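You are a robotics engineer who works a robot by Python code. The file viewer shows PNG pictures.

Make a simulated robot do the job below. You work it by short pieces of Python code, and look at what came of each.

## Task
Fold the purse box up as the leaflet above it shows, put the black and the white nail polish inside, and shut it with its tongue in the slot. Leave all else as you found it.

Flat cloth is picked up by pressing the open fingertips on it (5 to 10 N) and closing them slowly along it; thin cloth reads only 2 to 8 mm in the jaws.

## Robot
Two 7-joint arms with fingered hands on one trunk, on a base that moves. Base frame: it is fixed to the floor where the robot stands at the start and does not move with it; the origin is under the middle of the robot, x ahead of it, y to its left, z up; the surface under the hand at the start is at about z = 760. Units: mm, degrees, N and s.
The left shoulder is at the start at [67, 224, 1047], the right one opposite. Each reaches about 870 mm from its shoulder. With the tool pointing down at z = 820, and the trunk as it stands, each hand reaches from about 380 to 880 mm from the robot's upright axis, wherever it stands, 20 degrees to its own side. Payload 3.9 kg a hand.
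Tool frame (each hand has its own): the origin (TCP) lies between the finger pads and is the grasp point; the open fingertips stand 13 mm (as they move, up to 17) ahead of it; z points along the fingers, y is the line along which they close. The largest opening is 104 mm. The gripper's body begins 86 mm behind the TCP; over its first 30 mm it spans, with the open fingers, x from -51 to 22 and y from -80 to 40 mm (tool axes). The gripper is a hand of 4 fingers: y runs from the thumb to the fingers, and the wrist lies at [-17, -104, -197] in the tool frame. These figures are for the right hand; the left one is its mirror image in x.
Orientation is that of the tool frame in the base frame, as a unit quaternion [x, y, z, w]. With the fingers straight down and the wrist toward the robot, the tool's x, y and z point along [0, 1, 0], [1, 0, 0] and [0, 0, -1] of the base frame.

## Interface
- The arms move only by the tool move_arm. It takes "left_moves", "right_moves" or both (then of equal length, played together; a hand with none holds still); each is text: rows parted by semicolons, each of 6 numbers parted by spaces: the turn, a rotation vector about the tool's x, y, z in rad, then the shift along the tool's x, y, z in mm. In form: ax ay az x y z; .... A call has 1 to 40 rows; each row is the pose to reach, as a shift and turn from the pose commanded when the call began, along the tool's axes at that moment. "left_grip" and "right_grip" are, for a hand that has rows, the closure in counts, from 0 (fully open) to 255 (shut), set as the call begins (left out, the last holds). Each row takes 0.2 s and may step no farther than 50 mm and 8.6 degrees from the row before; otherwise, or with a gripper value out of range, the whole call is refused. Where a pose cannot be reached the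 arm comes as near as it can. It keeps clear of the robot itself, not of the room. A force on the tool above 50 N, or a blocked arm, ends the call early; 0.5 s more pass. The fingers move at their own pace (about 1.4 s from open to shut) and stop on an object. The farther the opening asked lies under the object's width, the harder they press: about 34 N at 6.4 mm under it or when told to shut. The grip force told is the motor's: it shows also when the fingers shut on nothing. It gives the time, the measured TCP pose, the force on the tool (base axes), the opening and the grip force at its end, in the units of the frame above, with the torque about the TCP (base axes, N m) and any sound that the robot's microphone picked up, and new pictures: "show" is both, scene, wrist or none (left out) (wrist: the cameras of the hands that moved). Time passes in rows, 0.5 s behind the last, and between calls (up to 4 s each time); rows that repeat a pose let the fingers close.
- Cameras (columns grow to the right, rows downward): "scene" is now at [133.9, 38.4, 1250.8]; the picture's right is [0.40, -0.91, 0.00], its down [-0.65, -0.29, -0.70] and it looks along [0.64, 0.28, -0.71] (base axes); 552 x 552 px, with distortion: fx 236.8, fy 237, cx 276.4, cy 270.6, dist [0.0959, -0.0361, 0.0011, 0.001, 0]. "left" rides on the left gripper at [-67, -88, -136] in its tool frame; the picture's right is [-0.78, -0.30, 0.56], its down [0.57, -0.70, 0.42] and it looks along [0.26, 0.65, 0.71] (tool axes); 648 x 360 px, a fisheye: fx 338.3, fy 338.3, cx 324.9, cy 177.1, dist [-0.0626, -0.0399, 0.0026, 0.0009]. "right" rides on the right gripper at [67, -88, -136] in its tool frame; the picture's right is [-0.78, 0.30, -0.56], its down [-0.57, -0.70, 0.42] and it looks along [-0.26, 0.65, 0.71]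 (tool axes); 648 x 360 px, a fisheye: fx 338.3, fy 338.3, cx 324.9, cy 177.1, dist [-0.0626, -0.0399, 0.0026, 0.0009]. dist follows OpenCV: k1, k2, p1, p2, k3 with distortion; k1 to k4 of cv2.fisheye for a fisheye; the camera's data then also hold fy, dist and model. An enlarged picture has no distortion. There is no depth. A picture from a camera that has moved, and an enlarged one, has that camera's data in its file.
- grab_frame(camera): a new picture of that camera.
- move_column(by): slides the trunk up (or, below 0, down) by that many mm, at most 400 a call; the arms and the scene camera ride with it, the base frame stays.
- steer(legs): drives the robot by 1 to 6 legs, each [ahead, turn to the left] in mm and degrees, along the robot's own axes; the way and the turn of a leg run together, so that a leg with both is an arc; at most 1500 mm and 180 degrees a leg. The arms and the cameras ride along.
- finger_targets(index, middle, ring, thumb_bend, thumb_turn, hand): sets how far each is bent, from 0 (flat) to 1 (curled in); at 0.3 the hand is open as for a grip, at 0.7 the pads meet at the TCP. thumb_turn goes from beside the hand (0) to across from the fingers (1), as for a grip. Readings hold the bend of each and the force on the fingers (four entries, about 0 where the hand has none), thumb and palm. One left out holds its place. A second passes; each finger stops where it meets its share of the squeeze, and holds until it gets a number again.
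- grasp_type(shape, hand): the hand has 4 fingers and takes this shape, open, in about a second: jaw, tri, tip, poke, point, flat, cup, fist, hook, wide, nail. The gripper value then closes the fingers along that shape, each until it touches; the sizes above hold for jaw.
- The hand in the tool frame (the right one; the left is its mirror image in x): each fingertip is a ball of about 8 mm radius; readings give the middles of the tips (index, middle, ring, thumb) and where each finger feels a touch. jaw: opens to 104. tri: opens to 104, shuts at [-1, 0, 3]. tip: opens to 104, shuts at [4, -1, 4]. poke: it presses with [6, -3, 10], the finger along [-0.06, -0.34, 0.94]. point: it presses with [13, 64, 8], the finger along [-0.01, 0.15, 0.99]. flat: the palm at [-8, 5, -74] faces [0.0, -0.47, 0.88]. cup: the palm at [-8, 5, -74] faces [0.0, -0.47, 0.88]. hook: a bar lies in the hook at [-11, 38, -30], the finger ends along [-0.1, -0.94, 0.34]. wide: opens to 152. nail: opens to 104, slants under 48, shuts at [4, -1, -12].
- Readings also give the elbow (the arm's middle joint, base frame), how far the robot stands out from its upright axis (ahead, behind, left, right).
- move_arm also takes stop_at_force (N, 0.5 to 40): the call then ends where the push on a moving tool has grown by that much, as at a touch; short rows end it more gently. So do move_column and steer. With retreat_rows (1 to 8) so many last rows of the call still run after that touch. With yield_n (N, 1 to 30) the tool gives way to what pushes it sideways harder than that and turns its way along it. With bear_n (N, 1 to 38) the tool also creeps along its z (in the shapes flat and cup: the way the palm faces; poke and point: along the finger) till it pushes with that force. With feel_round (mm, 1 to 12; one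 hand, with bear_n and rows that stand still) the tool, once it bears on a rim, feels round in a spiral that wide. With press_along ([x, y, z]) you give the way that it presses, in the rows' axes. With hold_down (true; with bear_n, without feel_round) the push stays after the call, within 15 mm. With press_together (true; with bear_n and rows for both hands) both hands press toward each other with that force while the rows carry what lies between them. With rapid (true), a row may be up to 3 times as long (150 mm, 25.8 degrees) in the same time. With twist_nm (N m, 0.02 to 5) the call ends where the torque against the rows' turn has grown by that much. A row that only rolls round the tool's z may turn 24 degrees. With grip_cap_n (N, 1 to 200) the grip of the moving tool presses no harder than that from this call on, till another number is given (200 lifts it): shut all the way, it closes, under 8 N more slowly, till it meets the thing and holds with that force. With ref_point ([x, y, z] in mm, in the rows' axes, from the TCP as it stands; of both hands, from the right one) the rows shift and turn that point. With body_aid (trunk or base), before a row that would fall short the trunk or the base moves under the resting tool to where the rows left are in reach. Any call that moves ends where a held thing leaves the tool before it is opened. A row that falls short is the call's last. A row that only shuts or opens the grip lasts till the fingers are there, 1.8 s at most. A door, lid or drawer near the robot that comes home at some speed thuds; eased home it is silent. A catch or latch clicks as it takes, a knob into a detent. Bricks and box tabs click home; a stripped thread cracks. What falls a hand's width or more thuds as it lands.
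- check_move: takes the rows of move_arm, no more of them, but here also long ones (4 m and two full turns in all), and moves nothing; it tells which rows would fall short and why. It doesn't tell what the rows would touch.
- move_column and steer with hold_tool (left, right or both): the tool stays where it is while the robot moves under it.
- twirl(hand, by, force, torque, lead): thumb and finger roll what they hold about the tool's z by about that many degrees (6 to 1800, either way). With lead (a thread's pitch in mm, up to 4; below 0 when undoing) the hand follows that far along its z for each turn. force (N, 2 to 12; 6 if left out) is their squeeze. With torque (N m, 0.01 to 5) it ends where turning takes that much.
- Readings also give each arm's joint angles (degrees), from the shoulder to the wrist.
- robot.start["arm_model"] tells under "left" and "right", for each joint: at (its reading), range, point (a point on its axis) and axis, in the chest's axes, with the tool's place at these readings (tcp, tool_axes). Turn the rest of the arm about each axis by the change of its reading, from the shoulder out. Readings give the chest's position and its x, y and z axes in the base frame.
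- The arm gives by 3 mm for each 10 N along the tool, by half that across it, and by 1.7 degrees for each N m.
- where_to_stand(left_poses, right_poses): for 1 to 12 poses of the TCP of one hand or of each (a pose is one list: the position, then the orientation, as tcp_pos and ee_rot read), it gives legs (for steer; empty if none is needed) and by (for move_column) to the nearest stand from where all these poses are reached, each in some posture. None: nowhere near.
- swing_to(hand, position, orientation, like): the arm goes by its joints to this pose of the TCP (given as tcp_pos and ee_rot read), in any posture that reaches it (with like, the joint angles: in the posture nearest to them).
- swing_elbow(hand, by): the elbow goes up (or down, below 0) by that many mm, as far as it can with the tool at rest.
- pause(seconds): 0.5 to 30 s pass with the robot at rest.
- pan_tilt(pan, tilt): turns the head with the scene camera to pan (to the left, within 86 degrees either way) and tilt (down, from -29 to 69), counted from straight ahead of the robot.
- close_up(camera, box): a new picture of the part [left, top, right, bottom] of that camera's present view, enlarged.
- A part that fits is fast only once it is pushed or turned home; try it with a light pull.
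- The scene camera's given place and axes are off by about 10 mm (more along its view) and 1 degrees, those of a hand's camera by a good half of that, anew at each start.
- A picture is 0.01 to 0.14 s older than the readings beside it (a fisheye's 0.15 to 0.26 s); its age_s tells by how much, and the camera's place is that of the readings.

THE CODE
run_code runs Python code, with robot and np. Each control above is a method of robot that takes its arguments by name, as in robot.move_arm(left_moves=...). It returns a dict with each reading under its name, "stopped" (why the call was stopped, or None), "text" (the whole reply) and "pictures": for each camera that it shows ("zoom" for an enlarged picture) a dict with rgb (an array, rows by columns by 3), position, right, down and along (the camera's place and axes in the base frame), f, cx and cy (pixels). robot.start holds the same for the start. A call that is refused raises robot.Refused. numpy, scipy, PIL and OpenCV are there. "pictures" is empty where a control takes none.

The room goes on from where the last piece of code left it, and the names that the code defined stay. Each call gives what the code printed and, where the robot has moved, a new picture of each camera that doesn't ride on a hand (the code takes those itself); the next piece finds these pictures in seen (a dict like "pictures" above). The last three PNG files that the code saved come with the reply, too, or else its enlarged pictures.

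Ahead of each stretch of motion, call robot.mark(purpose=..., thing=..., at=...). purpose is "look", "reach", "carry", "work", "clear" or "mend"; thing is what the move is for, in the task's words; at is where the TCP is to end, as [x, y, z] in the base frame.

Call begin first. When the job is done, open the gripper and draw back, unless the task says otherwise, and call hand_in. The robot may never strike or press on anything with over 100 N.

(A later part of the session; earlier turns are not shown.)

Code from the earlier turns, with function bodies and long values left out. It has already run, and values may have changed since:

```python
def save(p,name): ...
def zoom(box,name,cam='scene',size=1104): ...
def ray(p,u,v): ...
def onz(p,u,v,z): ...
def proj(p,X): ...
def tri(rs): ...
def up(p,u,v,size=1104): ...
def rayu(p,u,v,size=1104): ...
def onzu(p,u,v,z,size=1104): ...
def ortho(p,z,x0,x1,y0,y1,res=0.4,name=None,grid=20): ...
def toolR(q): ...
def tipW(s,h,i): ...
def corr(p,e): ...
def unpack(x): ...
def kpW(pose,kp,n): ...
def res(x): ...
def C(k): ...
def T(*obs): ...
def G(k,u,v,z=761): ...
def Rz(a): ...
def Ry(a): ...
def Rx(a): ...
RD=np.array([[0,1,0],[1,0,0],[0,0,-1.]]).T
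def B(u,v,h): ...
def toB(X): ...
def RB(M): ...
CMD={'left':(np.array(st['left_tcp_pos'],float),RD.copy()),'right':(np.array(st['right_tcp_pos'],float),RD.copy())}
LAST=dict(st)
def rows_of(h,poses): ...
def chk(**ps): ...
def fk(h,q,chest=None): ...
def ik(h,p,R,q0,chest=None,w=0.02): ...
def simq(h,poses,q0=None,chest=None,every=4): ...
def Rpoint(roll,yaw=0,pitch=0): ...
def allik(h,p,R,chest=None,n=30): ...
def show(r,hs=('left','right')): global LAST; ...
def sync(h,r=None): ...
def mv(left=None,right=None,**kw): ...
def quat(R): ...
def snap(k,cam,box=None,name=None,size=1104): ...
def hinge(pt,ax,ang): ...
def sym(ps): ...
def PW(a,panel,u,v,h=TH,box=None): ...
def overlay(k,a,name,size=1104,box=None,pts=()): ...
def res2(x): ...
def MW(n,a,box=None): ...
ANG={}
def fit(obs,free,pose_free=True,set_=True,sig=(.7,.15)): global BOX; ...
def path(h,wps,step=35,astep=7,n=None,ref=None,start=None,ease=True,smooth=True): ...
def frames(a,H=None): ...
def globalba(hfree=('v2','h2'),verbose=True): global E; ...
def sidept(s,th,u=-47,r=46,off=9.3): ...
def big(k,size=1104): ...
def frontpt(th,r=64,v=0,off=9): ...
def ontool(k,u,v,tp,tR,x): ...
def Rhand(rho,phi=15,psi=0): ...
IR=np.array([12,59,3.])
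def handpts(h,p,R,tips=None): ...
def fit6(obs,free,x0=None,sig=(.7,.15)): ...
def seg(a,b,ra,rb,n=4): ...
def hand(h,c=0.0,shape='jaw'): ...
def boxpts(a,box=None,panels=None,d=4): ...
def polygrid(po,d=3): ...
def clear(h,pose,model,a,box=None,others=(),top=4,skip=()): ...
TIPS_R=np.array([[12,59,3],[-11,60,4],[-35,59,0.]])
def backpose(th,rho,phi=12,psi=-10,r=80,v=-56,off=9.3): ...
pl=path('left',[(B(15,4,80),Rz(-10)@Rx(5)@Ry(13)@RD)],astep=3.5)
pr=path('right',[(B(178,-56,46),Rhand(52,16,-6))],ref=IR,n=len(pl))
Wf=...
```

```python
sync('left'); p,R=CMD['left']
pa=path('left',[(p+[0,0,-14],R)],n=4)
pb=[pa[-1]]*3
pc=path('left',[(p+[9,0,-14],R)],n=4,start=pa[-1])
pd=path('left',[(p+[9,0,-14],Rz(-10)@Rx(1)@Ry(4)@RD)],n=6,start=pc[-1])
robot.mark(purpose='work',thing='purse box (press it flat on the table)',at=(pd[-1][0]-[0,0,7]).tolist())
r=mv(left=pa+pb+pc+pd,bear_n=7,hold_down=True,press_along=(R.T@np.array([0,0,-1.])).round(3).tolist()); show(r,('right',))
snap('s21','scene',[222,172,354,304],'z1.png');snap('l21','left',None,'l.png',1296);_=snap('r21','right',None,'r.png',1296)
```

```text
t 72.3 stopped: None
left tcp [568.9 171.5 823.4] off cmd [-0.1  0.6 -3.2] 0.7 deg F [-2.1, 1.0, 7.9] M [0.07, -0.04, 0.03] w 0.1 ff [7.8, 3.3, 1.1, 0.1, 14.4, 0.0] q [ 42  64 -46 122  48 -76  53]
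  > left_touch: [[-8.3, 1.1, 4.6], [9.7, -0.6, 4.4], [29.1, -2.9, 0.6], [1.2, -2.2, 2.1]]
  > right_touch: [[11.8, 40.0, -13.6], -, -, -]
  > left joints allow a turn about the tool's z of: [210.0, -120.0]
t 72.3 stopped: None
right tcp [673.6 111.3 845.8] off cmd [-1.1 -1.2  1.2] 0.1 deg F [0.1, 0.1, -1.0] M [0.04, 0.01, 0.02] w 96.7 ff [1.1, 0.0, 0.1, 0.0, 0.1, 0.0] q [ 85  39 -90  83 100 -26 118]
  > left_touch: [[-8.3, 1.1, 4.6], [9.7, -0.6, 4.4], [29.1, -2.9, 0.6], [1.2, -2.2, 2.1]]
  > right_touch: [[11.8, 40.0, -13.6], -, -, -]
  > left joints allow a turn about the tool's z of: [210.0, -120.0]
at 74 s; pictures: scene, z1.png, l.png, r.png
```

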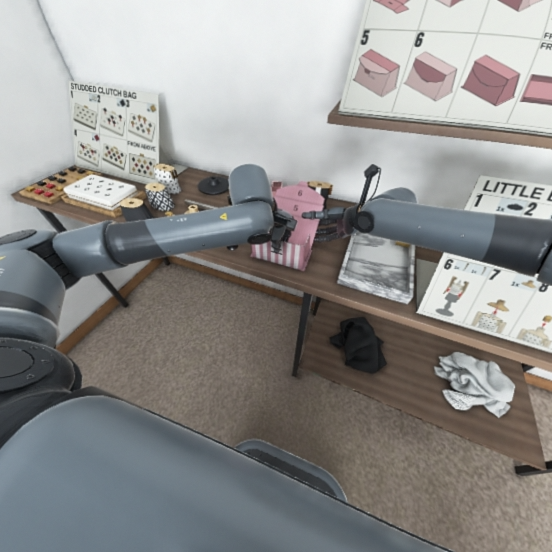

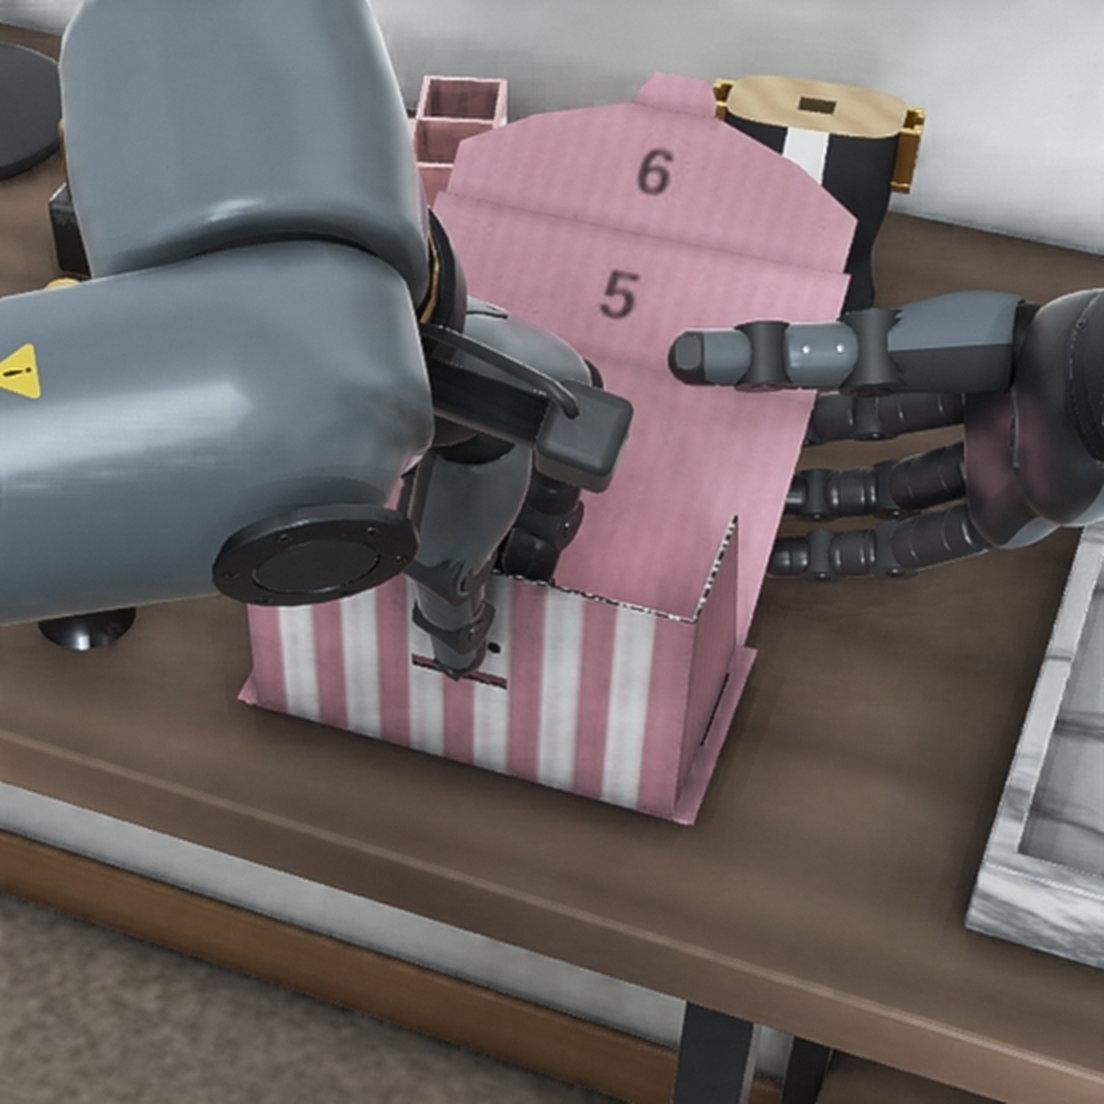

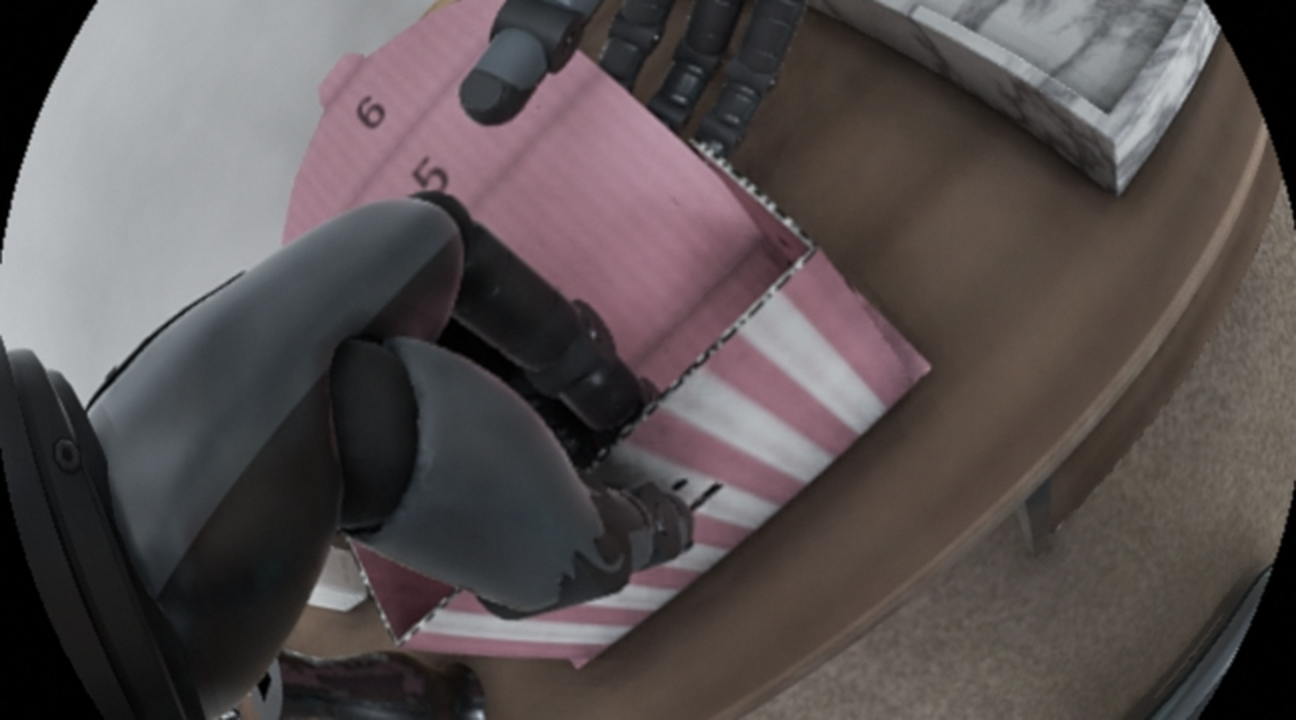

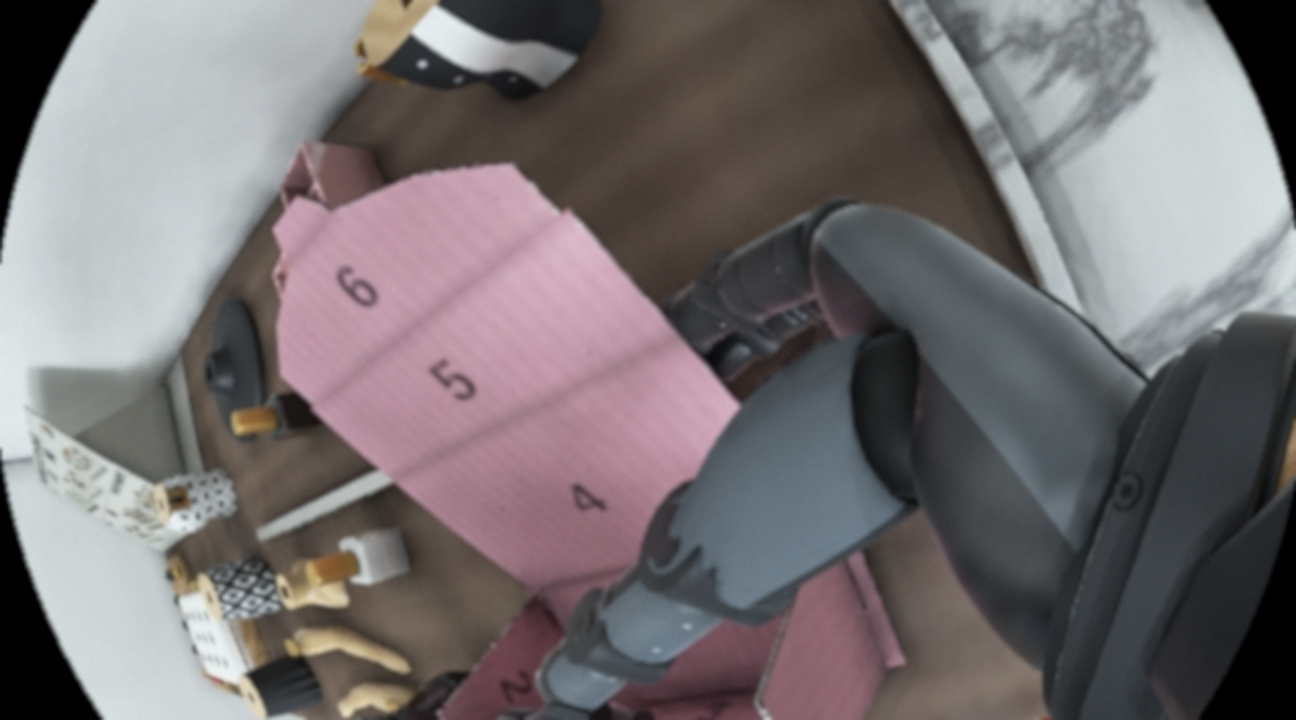

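```python
ANG.update(a4=40,a5=0,a6=0)
O21={'s21':dict(FF_L=(237,697),FF_R=(694,824),FB_R=(758,650),H2f_R_o=(696,623),SF_R=(732,515),F6c_R=(858,221),T5_R=(851,275),T5_L=(439,191),F6c_L=(461,141),TGt_L=(655,71),TGt_R=(711,78)),
'l21':dict(size=1296,FF_R=(931,368),H2f_R_o=(817,248),H2f_L_o=(399,646),FF_L=(580,668)),
'r21':dict(size=1296,T5_R=(571,210),F6c_R=(513,164),F6c_L=(280,373),T5_L=(312,409),FF_R=(906,663))}
s,a,Wf=fit6(O21,['a4','a5','a6'],x0=np.r_[558,170,760,-2,0,0])
s=fit(O21,['a4','a3'])
ANG['a3']=101
Lnow=CMD['left']
seq=[(50,44,-7),(62,33,-9),(74,22,-10),(85,11,-10),(93,3,-10)]
for th,rho,ps in seq:
    po=backpose(th,rho,phi=16,psi=ps,r=78); a=dict(ANG,a4=th+2)
    print(th,toB(po[0]+po[1]@TIPS_R[0]),'th',toB(po[0]+po[1]@[0,-60,1]),'R:',clear('right',po,hand('right'),a,others=[(Lnow,hand('left',1))],top=5),'| L:',clear('left',Lnow,hand('left',1),a,skip=('front',),top=2))
pr=path('right',[backpose(th,rho,phi=16,psi=ps,r=78) for th,rho,ps in seq],step=14,astep=4.5); print(len(pr)); _=chk(right=pr)
```

```text
pos [566.2 175.4 760.1] yaw,pitch,roll [-1.5 -8.8  0.2] {'a4': 34.8, 'a5': -12.7, 'a6': 10.4} cost 17.8/61
shift [22.8  5.1  0.3] box [567.8 175.1 760.2] -1.71 {'a4': np.float64(43.3), 'a3': np.float64(91.1)} sd [1.1 0.9 0.2 0.6 0.5] cost 67.0/61 max 9.8
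50 [138.4 -56.   52.4] th [ 42.9 -49.1 124.2] R: idx2/back -5, idx2/top -5, th3/other idx1 11, ring3/table 12, ring1/tray 25 | L: ring2/sideL 39, idx1/sideR 46
62 [126.1 -56.   63.9] th [ 19.  -59.6 117.1] R: idx2/back -3, idx2/top -3, ring3/table 18, th3/front 23, th3/other idx1 23 | L: ring2/sideL 39, idx1/sideR 46
74 [111.8 -56.   72.4] th [ -2.6 -68.8 105.1] R: mid2/back -1, idx2/top -1, th3/front 17, th3/sideR 17, ring3/table 23 | L: ring2/sideL 39, idx1/sideR 46
85 [ 97.  -56.   77.5] th [-20.5 -75.6  88.5] R: mid2/back -1, idx2/top 0, ring3/sideR 12, palm/tray 20, th2/front 25 | L: ring1/flap 31, ring1/top 32
93 [ 85.8 -56.   79.3] th [-31.2 -80.2  74.3] R: mid2/back -0, idx2/top 1, ring3/sideR 8, palm/tray 17, ring3/floor 26 | L: ring1/flap 11, ring1/top 13
14
every row is in reach
right fingertips at the last pose, as now bent (base frame): [[642.0, 116.0, 839.0], [652.0, 110.0, 817.0], [652.0, 100.0, 795.0], [534.0, 95.0, 835.0]]
at 76 s; pictures: scene
```

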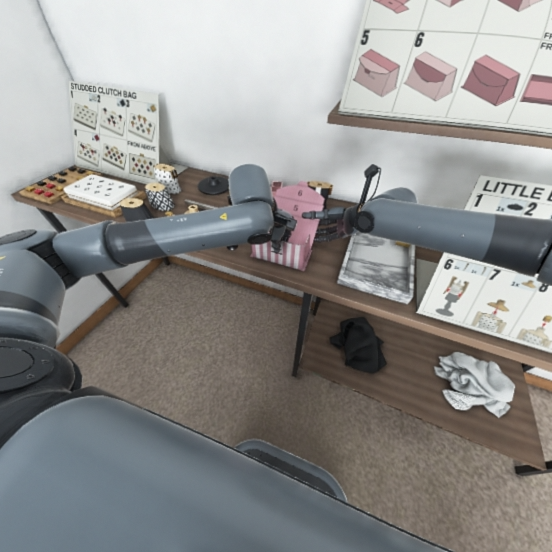

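```python
BOX=dict(o=np.array([566.5,175.3,760.2]),yaw=-1.6); ANG['a3']=101
seq=[(52,43,-9),(63,32,-10),(75,21,-10),(86,10,-10),(96,1,-10)]
pr=path('right',[backpose(th,rho,phi=16,psi=ps,r=78,v=-57) for th,rho,ps in seq],step=12,astep=4)
n=len(pr); p,R=CMD['left']
k=6
pl=[(p,R)]*k+path('left',[(p+[9,0,-1.3],Rz(-10)@Rx(1)@Ry(0)@RD)],n=n-k-2)
print(n); c=chk(left=pl+[pl[-1]]*2,right=pr)
robot.mark(purpose='work',thing='purse box (fold back panel 4 up)',at=pr[-1][0].tolist())
r=mv(left=pl,right=pr)
snap('s22','scene',[222,152,354,284],'z1.png');snap('l22','left',None,'l.png',1296);_=snap('r22','right',None,'r.png',1296)
```

```text
16
every row is in reach
left fingertips at the last pose, as now bent (base frame): [[583.0, 164.0, 814.0], [583.0, 182.0, 814.0], [585.0, 201.0, 819.0], [569.0, 173.0, 815.0]]
right fingertips at the last pose, as now bent (base frame): [[637.0, 115.0, 839.0], [648.0, 110.0, 818.0], [649.0, 99.0, 796.0], [529.0, 93.0, 831.0]]
t 82.2 stopped: None
left tcp [576.4 170.8 821. ] off cmd [-1.5 -0.7 -1.1] 0.6 deg F [-1.4, -0.1, 6.9] M [0.04, 0.03, -0.09] w 0.1 ff [6.4, 3.7, 3.6, 0.0, 15.0, 0.1] q [ 40  64 -45 123  44 -72  53]
right tcp [589.6 100.6 829.6] off cmd [ 0.  -0.9 -0.5] 0.3 deg F [1.6, -0.7, -0.3] M [0.03, -0.04, 0.05] w 95.7 ff [0.9, 0.0, 0.3, 0.0, 0.0, 0.1] q [ 47  44 -68  98  23  -3 119]
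  > left_touch: [[-8.1, 1.2, 3.9], [9.8, -1.5, 2.9], [29.7, -2.7, -1.7], [1.2, -2.0, 3.3]]
  > right_touch: [[10.2, 49.9, 4.0], -, -, -]
  > left joints allow a turn about the tool's z of: [210.0, -120.0]
  > right joints allow a turn about the tool's z of: [150.0, -100.0]
at 84 s; pictures: scene, z1.png, l.png, r.png
```

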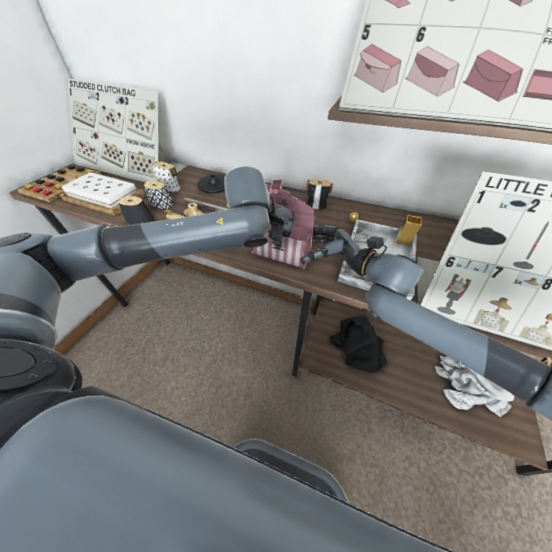

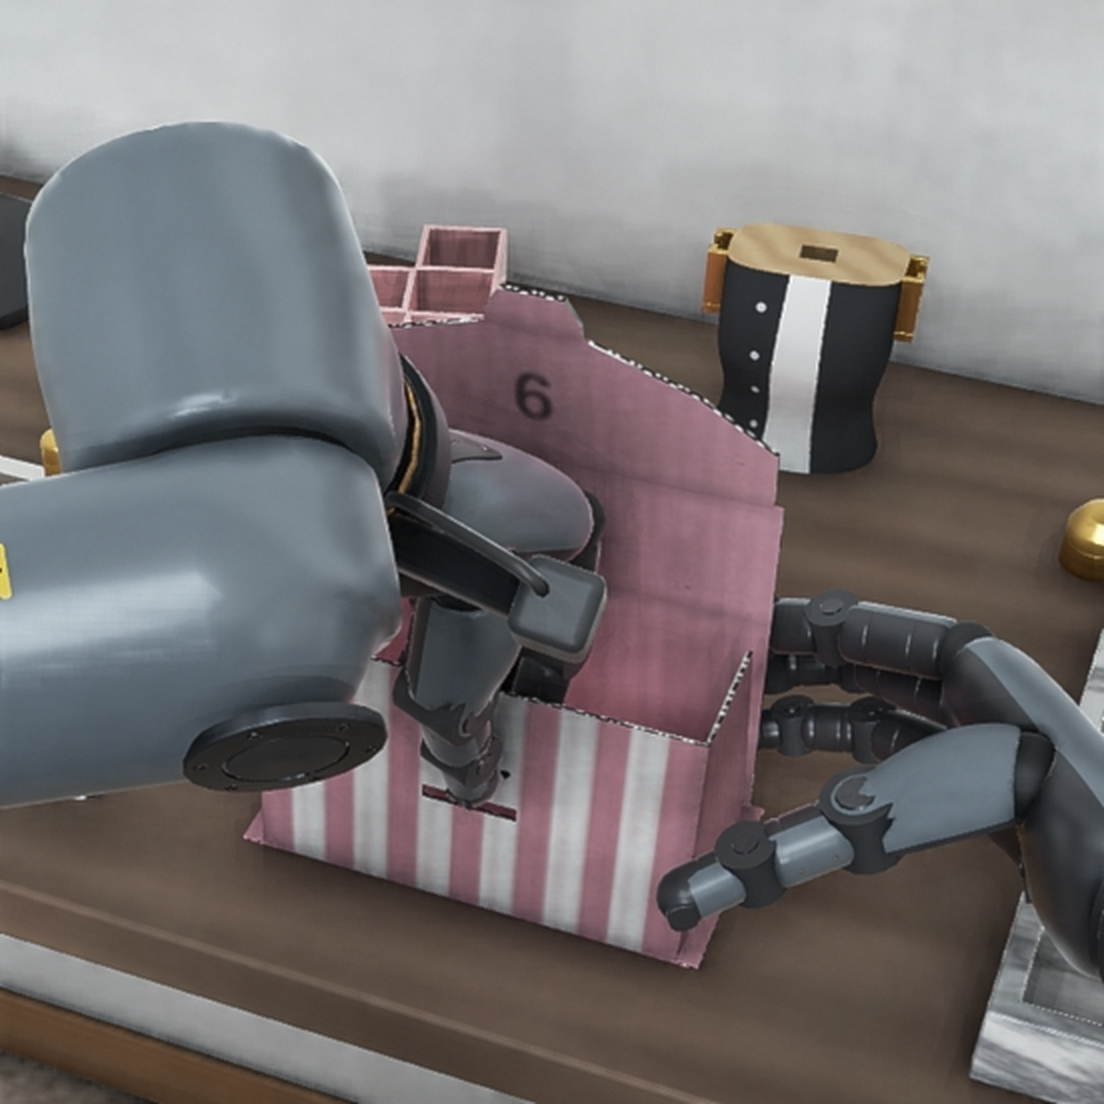

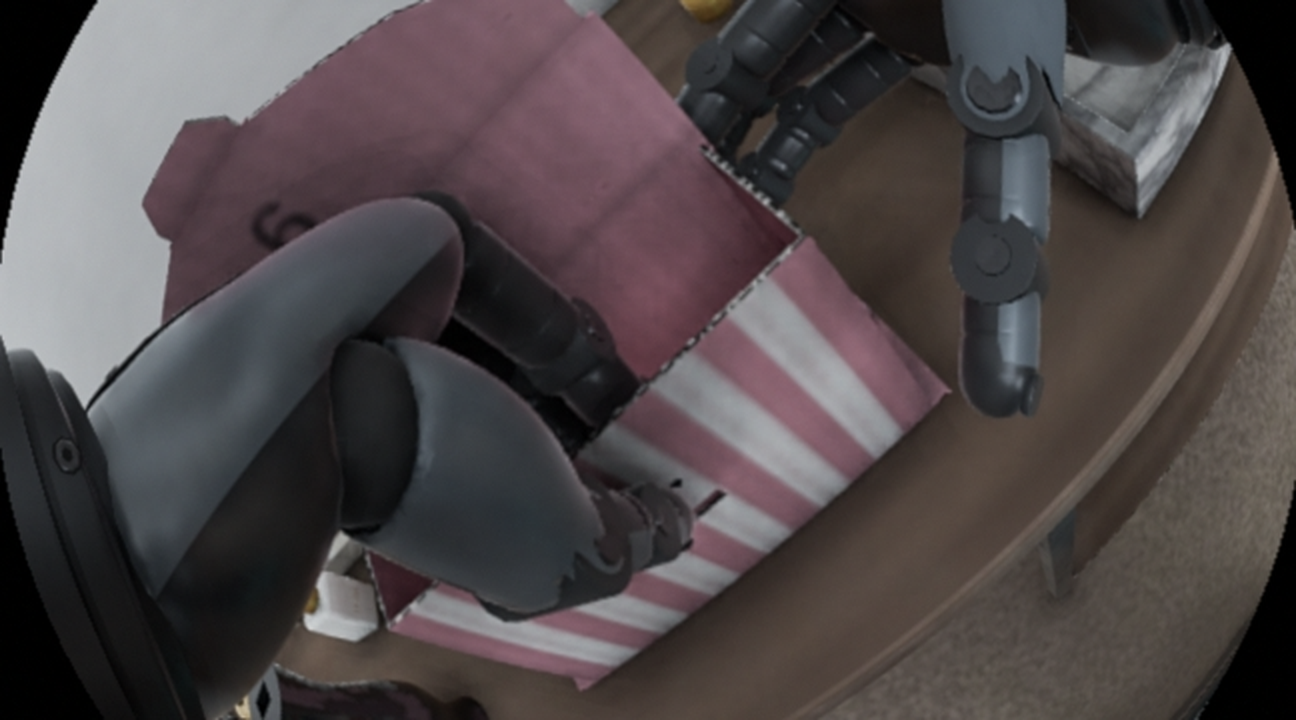

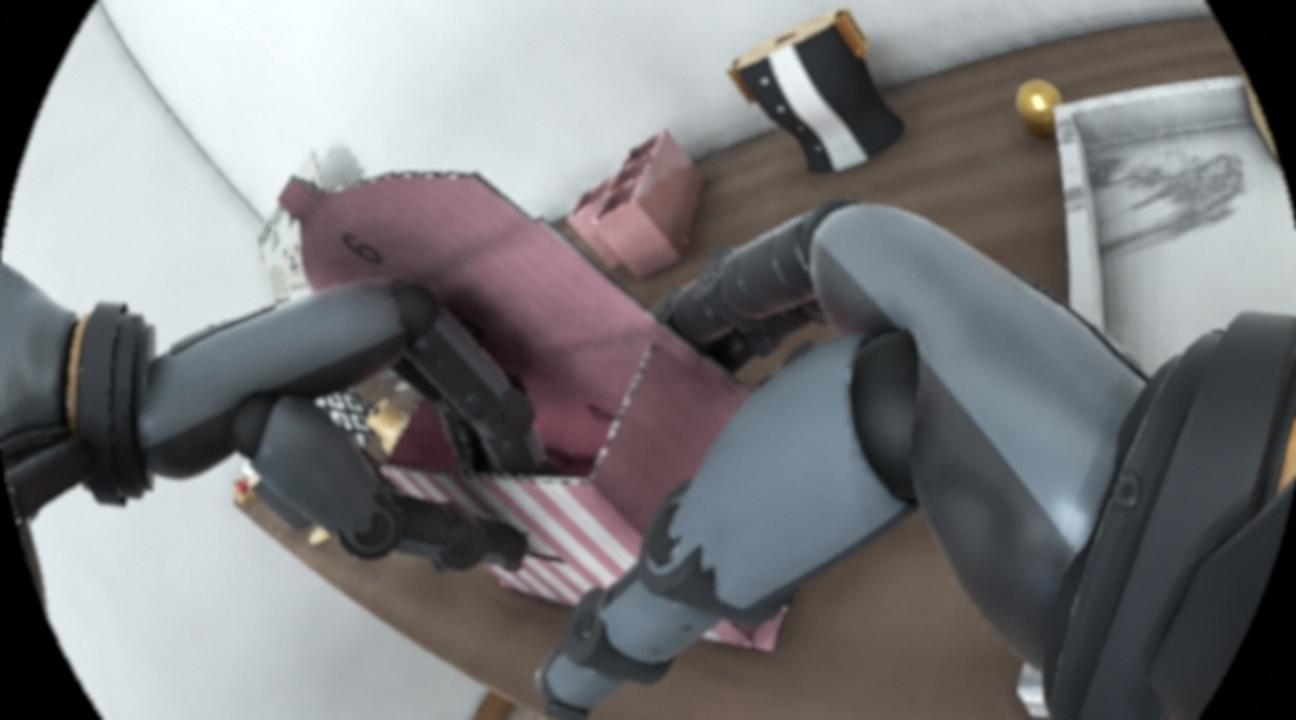

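```python
ANG.update(a4=97,a5=0,a6=0)
O22={'s22':dict(FF_L=(243,837),FF_R=(698,968),FB_R=(765,811),H2f_R_o=(710,746),SF_R=(747,651),F6c_R=(777,456),T5_R=(782,509),TGt_L=(503,290),TGt_R=(565,301)),
'l22':dict(size=1296,FF_R=(951,392),H2f_R_o=(808,237),H2f_L_o=(387,631),FF_L=(583,689),SF_R=(703,150),TGt_L=(141,201),TGt_R=(187,120),T5_R=(595,15)),
'r22':dict(size=1296,T5_R=(541,219),F6c_R=(476,176),FF_R=(774,649),SF_R=(648,345),H2f_R_o=(592,484))}
s,a,Wf=fit6(O22,['a4','a5','a6'],x0=np.r_[566,175,760,-2,0,0])
pr=path('right',[backpose(80,8,phi=16,psi=-10,r=78,v=-60),backpose(62,14,phi=16,psi=-10,r=80,v=-66),backpose(50,20,phi=16,psi=-9,r=88,v=-85),(B(165,-118,82)-Rhand(22,16,-8)@IR,Rhand(22,16,-8))],step=18,astep=4)
for po in pr[1::2]: print(toB(po[0]+po[1]@TIPS_R[0]),'th',toB(po[0]+po[1]@[0,-60,1]),'R:',clear('right',po,hand('right'),ANG,others=[(CMD['left'],hand('left',1))],skip=('back','top','flap')))
c=chk(right=pr)
```

```text
pos [569.7 175.2 761. ] yaw,pitch,roll [-2.1 -3.2 -0. ] {'a4': 96.0, 'a5': 2.3, 'a6': -4.8} cost 61.9/65
[ 96.4 -59.1  77.4] th [-21.1 -81.4  79.3] R: palm/tray 16, ring3/sideR 16, ring3/table 25, th3/front 26
[123.1 -65.5  67.5] th [  6.  -83.5  83.8] R: th3/sideR 5, th3/front 5, ring1/tray 9, ring3/table 16
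[143.6 -86.5  62.4] th [ 28.1 -98.3  91.4] R: ring1/tray 2, ring3/table 12, th3/sideR 15, th3/front 18
[ 160.6 -110.1   75.4] th [  45.6 -119.6  107.2] R: ring1/tray 7, ring3/table 26, th3/sideR 41, th3/front 48
[ 165. -118.   82.] th [  50.3 -126.8  114.7] R: ring2/tray 10, ring3/table 33, th3/sideR 51, th3/front 59
every row is in reach
right fingertips at the last pose, as now bent (base frame): [[718.0, 53.0, 845.0], [721.0, 46.0, 821.0], [713.0, 35.0, 801.0], [613.0, 46.0, 875.0]]
at 86 s; pictures: scene
```

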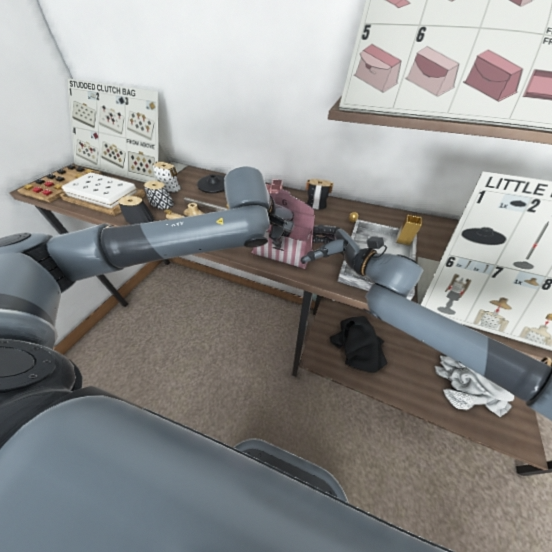

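```python
pr=path('right',[(B(102,-59,84),Rhand(7,16,-10)),(B(132,-64,92),Rhand(15,16,-10)),(B(165,-80,98),Rhand(22,16,-9)),(B(185,-118,108),Rhand(27,15,-8))],ref=IR,step=18,astep=4)
for po in pr[1::2]: print(toB(po[0]+po[1]@TIPS_R[0]),'R:',clear('right',po,hand('right'),ANG,others=[(CMD['left'],hand('left',1))],skip=('back','top','flap'),top=3))
c=chk(right=pr)
robot.mark(purpose='clear',thing='purse box (back panel 4)',at=pr[-1][0].tolist())
r=mv(right=pr); show(r,('left',))
snap('s23','scene',[222,152,354,284],'z1.png');snap('l23','left',None,'l.png',1296);_=snap('r23','right',None,'r.png',1296)
```

```text
[ 99.6 -58.7  83.4] R: ring3/sideR 20, palm/tray 22, th3/front 24
[125.9 -62.6  90.5] R: th3/front 14, th3/sideR 14, ring1/tray 32
[154.9 -72.9  95.8] R: th3/sideR 31, th3/front 37, ring1/tray 37
[175.3 -93.1 101.8] R: ring1/tray 38, th3/sideR 51, ring3/table 53
[ 184.6 -116.3  107.6] R: ring2/tray 37, ring3/table 59, th3/sideR 72
every row is in reach
right fingertips at the last pose, as now bent (base frame): [[738.0, 53.0, 871.0], [739.0, 46.0, 848.0], [729.0, 35.0, 828.0], [636.0, 48.0, 911.0]]
t 90.7 stopped: None
right tcp [689.3  45.7 885.1] off cmd [-1.  -1.3  0.6] 0.5 deg F [0.4, -0.2, -0.2] M [-0.01, 0.04, -0.01] w 99.5 ff [0.0, 0.1, 0.0, 0.0, 0.0, 0.1] q [  97   48 -118   88   60   13  147]
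  > left_touch: [[-8.4, 2.2, 3.6], [9.9, -0.8, 3.2], [28.6, -2.2, -3.7], [0.7, -0.9, 3.4]]
  > right joints allow a turn about the tool's z of: [10.0, -90.0]
t 90.7 stopped: None
left tcp [576.5 170.9 820.9] off cmd [-1.4 -0.6 -1.2] 0.5 deg F [0.5, 0.2, 5.3] M [-0.02, 0.0, -0.06] w 0.1 ff [6.4, 4.1, 2.5, 0.0, 13.4, 0.0] q [ 40  64 -45 123  44 -71  53]
  > left_touch: [[-8.4, 2.2, 3.6], [9.9, -0.8, 3.2], [28.6, -2.2, -3.7], [0.7, -0.9, 3.4]]
  > right joints allow a turn about the tool's z of: [10.0, -90.0]
at 91 s; pictures: scene, z1.png, l.png, r.png
```

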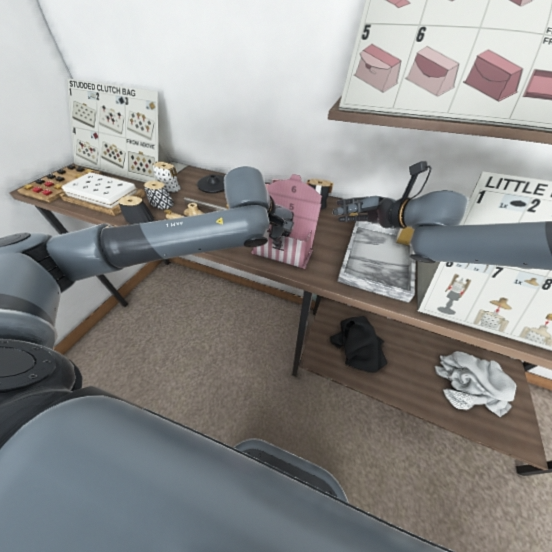

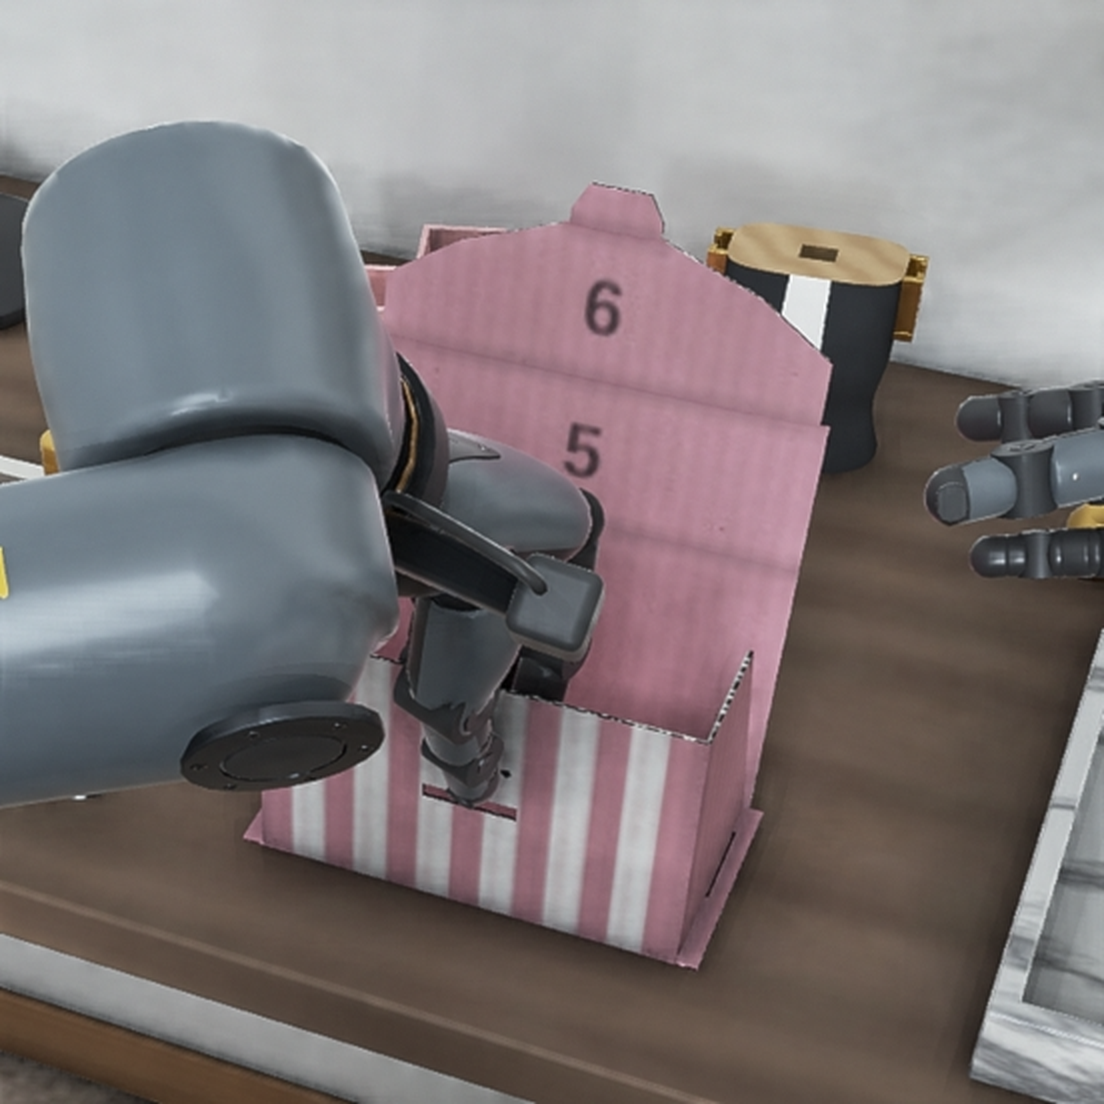

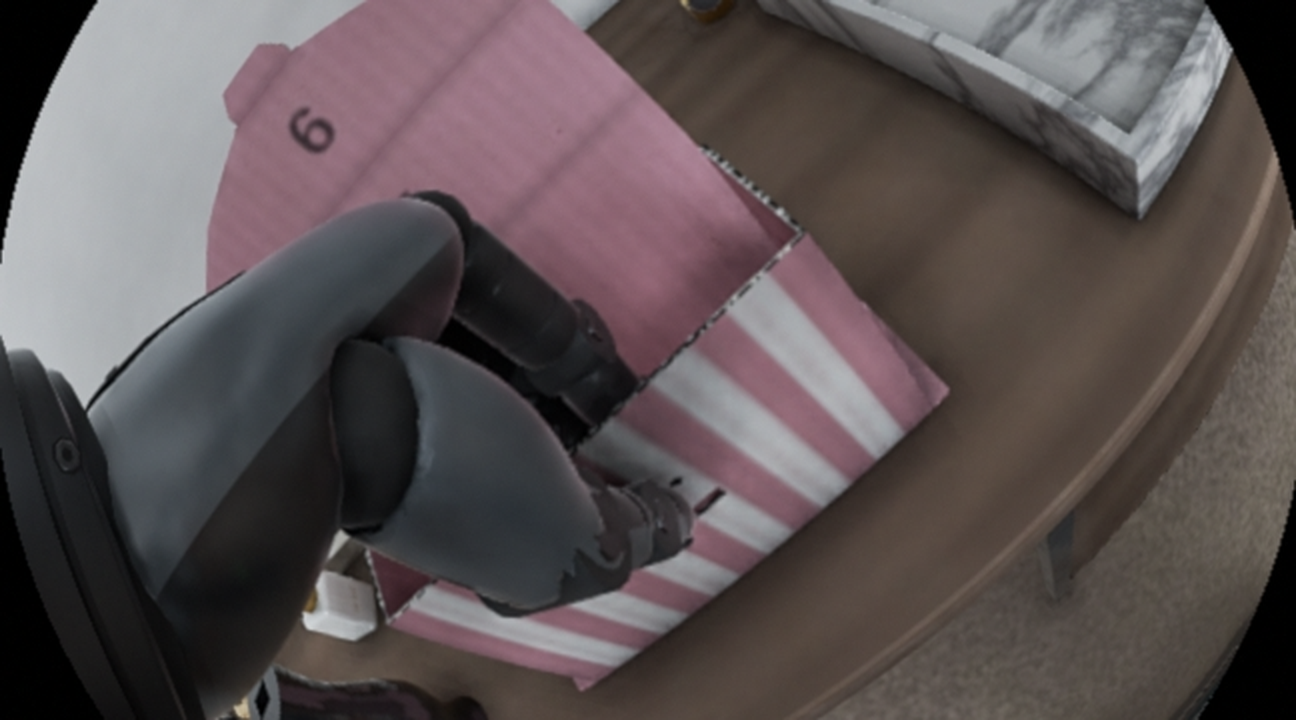

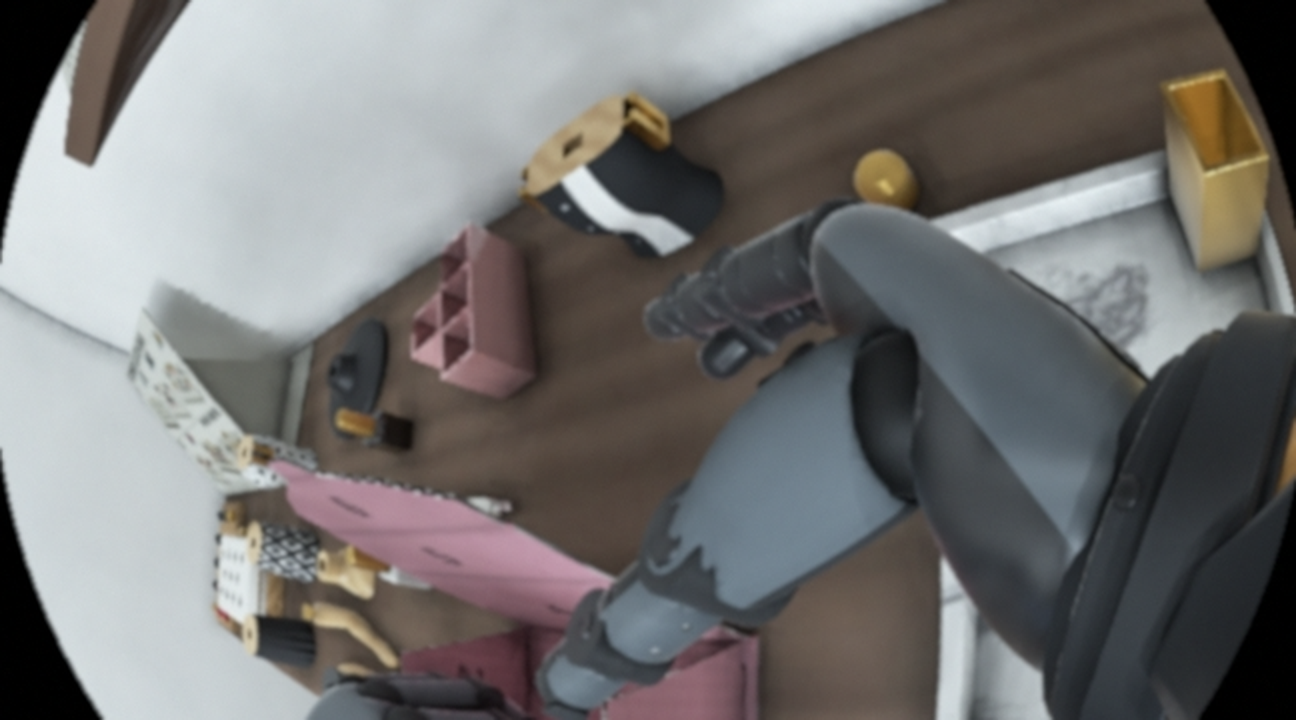

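```python
ANG.update(a4=70,a5=0,a6=0)
O23={'s23':dict(FF_L=(243,837),FF_R=(698,968),FB_R=(764,813),H2f_R_o=(710,745),SF_R=(748,650),F6c_R=(831,362),T5_R=(830,427),TGt_L=(594,184),TGt_R=(652,195),TGb_L=(569,222),TGb_R=(662,238)),
'l23':dict(size=1296,FF_R=(950,391),H2f_R_o=(807,235),H2f_L_o=(386,627),FF_L=(582,688),SF_R=(703,147),TGt_L=(222,94),TGt_R=(258,44)),
'r23':dict(size=1296,F6c_R=(440,497),FB_R=(757,637))}
s,a,Wf=fit6(O23,['a4','a5','a6'],x0=np.r_[566,175,760,-2,0,0]); print(s.fun.round(1))
print('white cap',T(('L1',399,544),('box2',235,239),('R0',265,281),('box1',470,325),('r16z',729,523),('s_pol',421,660),('r15',1000,10)))
print('black cap',T(('L1',152,464),('box2',245,101),('R0',313,245),('box1',517,110),('r16z',597,308),('s_pol',458,220)))
print('post',T(('L1',668,545),('box2',220,319),('r16z',787,833),('s_pol',371,914)))
def T2(*obs): return tri([rayu(C(k),u,v,s) for k,u,v,s in obs])
print('gold holder',T2(('r23',1228,72,1296),('l14',947,347,1296)),T2(('r23',1163,85,1296),('l12',1200,0,1104))[0],onzu(C('r23'),1203,268,770,1296))
print('rod tip now',T2(('r23',510,505,1296),('s15',545,112,1104)),onzu(C('r23'),510,505,768,1296))
```

```text
pos [569.3 175.2 761.9] yaw,pitch,roll [-2.4 -2.8 -0.2] {'a4': 74.8, 'a5': -10.4, 'a6': 7.3} cost 27.0/61
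[ 0.   0.1  0.6 -0.1  0.5 -1.3 -2.   0.   0.4  2.7  1.3  0.9 -0.6  0.4 -1.7 -1.1 -0.2 -1.   0.3 -0.4  0.   0.8 -0.1  0.1 -0.2  0.1  0.  -0.3  2.1 -2.  -1.7
 -0.   3.9 -1.2 -0.6  3.4 -0.1  2.   0.1 -0.7 -0.8 -0.2 -0.4 -1.   0.1  0.4 -0.1 -0.3  1.9 -0.  -5.8  0.6  0.2  0.7  0.3 -0.6 -0.1  0.4  0.2 -0.5  0.4]
white cap (array([688.9, 377.4, 827.3]), [0.5, 0.8, 2.4, 1.7, 2.9, 0.6, 0.8])
black cap (array([801.5, 428.6, 827.1]), [0.5, 1.1, 2.3, 1.4, 3.6, 1.0])
post (array([592.6, 329.4, 859.3]), [0.2, 1.2, 2.3, 1.0])
gold holder (array([ 784.3, -160.7,  849. ]), [14.3, 14.3]) [693.3 -16.6 969.1] [ 749.2 -139.8  770. ]
rod tip now (array([727.9, 264.9, 765.7]), [1.3, 1.3]) [726.3 259.9 768. ]
at 91 s; pictures: none, as the robot has not moved
```

```python
BOX=dict(o=np.array([568.5,175.2,760.2]),yaw=-2.2); ANG.update(a4=70,a5=0,a6=0)
WHITE=np.array([688.9,377.4,827.5]);BLACK=np.array([801.5,428.6,827.5])
OBST=[('post',592.6,329.4,23,860),('torso',862,137,48,860),('org',833,290,50,818),('gold',765,-155,35,860),('white',688.9,377.4,19,828)]
for yaw,tilt,u,v in ((-85,10,42,-28),(-70,10,44,-28),(-50,10,46,-25),(-85,0,42,18),(-70,0,44,18),(-50,0,46,18),(-30,0,48,18),(0,0,52,18)):
    R=RB(Rz(yaw)@Ry(-tilt)@RD); po=(B(u,v,62.5),R)
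    print(yaw,tilt,u,v,'| held',clear('left',po,hand('left',.86),ANG,top=3),'| open',clear('left',po,hand('left',.72),ANG,top=3))
RBk=Rz(15)@Ry(-10)@RD
GP=np.array([1.5,0,4.])
sync('left'); p,R=CMD['left']
wl=[(p+[0,0,45],R),(np.array([590,205,905.]),Rz(-5)@RD),(np.array([640,310,925.]),Rz(5)@Ry(-4)@RD),(np.array([745,400,905.]),Rz(13)@Ry(-9)@RD),(BLACK+[-3,0,32]-RBk@GP,RBk)]
pl=path('left',wl,step=38)
for po in pl[1::2]: print(po[0],clear('left',po,hand('left',.65),ANG,top=3))
c=chk(left=pl+path('left',[(BLACK+[0,0,-11]-RBk@GP,RBk)],start=pl[-1]))
```

```text
-85 10 42 -28 | held idx2/front 8, idx2/sideR 16, ring3/back 18 | open idx2/front 8, idx2/sideR 13, ring3/back 17
-70 10 44 -28 | held th2/front 5, ring3/back 14, idx2/sideR 15 | open th2/front 4, ring3/back 11, idx2/sideR 12
-50 10 46 -25 | held th2/front -2, ring3/back 13, ring2/top 16 | open th2/front -4, ring3/back 8, ring2/top 13
-85 0 42 18 | held idx2/front 7, ring3/back 17, th2/sideL 21 | open idx2/front 7, ring3/back 15, th2/sideL 18
-70 0 44 18 | held th2/front 9, ring3/back 13, ring2/top 16 | open th2/front 7, ring3/back 10, ring2/top 14
-50 0 46 18 | held th2/front 4, ring2/back 12, ring2/top 12 | open th2/front 1, ring3/back 7, ring2/top 10
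-30 0 48 18 | held th2/front 1, ring2/back 13, ring2/top 13 | open th2/front -3, ring3/back 8, ring2/top 10
0 0 52 18 | held th2/front 1, ring2/sideL 17, mid1/top 18 | open th2/front -3, mid3/back 15, mid2/top 16
[577.  172.3 873. ] idx3/front 20, ring3/sideL 48, idx3/sideR 56
[598.5 225.7 912.1] mid3/sideL 56, th3/front 57, mid3/top 64
[628.8 292.3 924.2] th3/post 55, idx3/flap 55, idx3/top 55
[672.8 346.1 922. ] th3/post 58, mid3/white 85, idx3/flap 88
[730.  390.4 909.6] th3/white 67, th3/post 103, idx3/org 109
[782.8 420.5 878.6] th3/white 65, idx3/org 93, th3/table 104
[798.2 427.  863.4] th3/white 72, th3/table 88, idx3/org 89
every row is in reach
left fingertips at the last pose, as now bent (base frame): [[810.0, 424.0, 814.0], [803.0, 441.0, 814.0], [795.0, 458.0, 819.0], [795.0, 427.0, 814.0]]
at 91 s; pictures: scene
```

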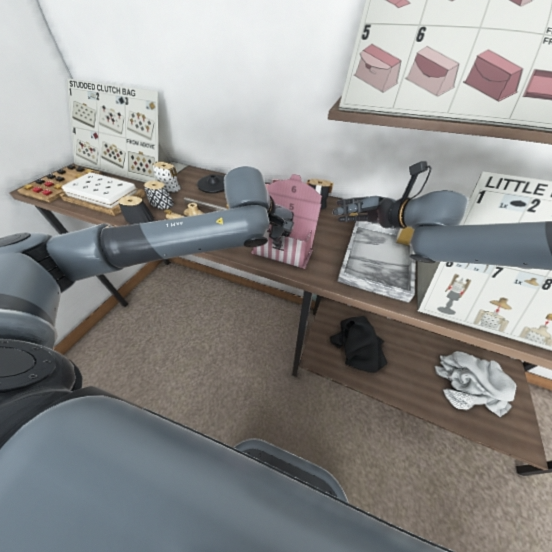

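```python
robot.mark(purpose='reach',thing='black nail polish',at=(BLACK+[0,0,-11]-RBk@GP).tolist())
r=mv(left=[CMD['left']]+pl,left_grip=160); sync('left')
print(r['left_fingertips'])
snap('l24','left',[220,150,400,330],'z0.png');snap('s24','scene',[202,152,334,284],'z1.png');_=snap('r24','right',[120,160,320,360],'z2.png')
```

```text
t 96.2 stopped: None
left tcp [797.9 429.9 861.2] off cmd [-0.3  2.9 -2.2] 0.4 deg F [0.1, -0.1, 0.4] M [0.02, -0.03, -0.03] w 38.3 ff [0.0, 0.0, 0.0, 0.0, 0.0, 0.0] q [ 58  51 -42  58  46 -53  34]
  > left joints allow a turn about the tool's z of: [30.0, -50.0]
[[-8.8, 27.0, 3.9], [10.7, 27.0, 4.0], [32.0, 27.3, 0.3], [-0.1, -27.2, 2.9]]
at 96 s; pictures: scene, z0.png, z1.png, z2.png
```

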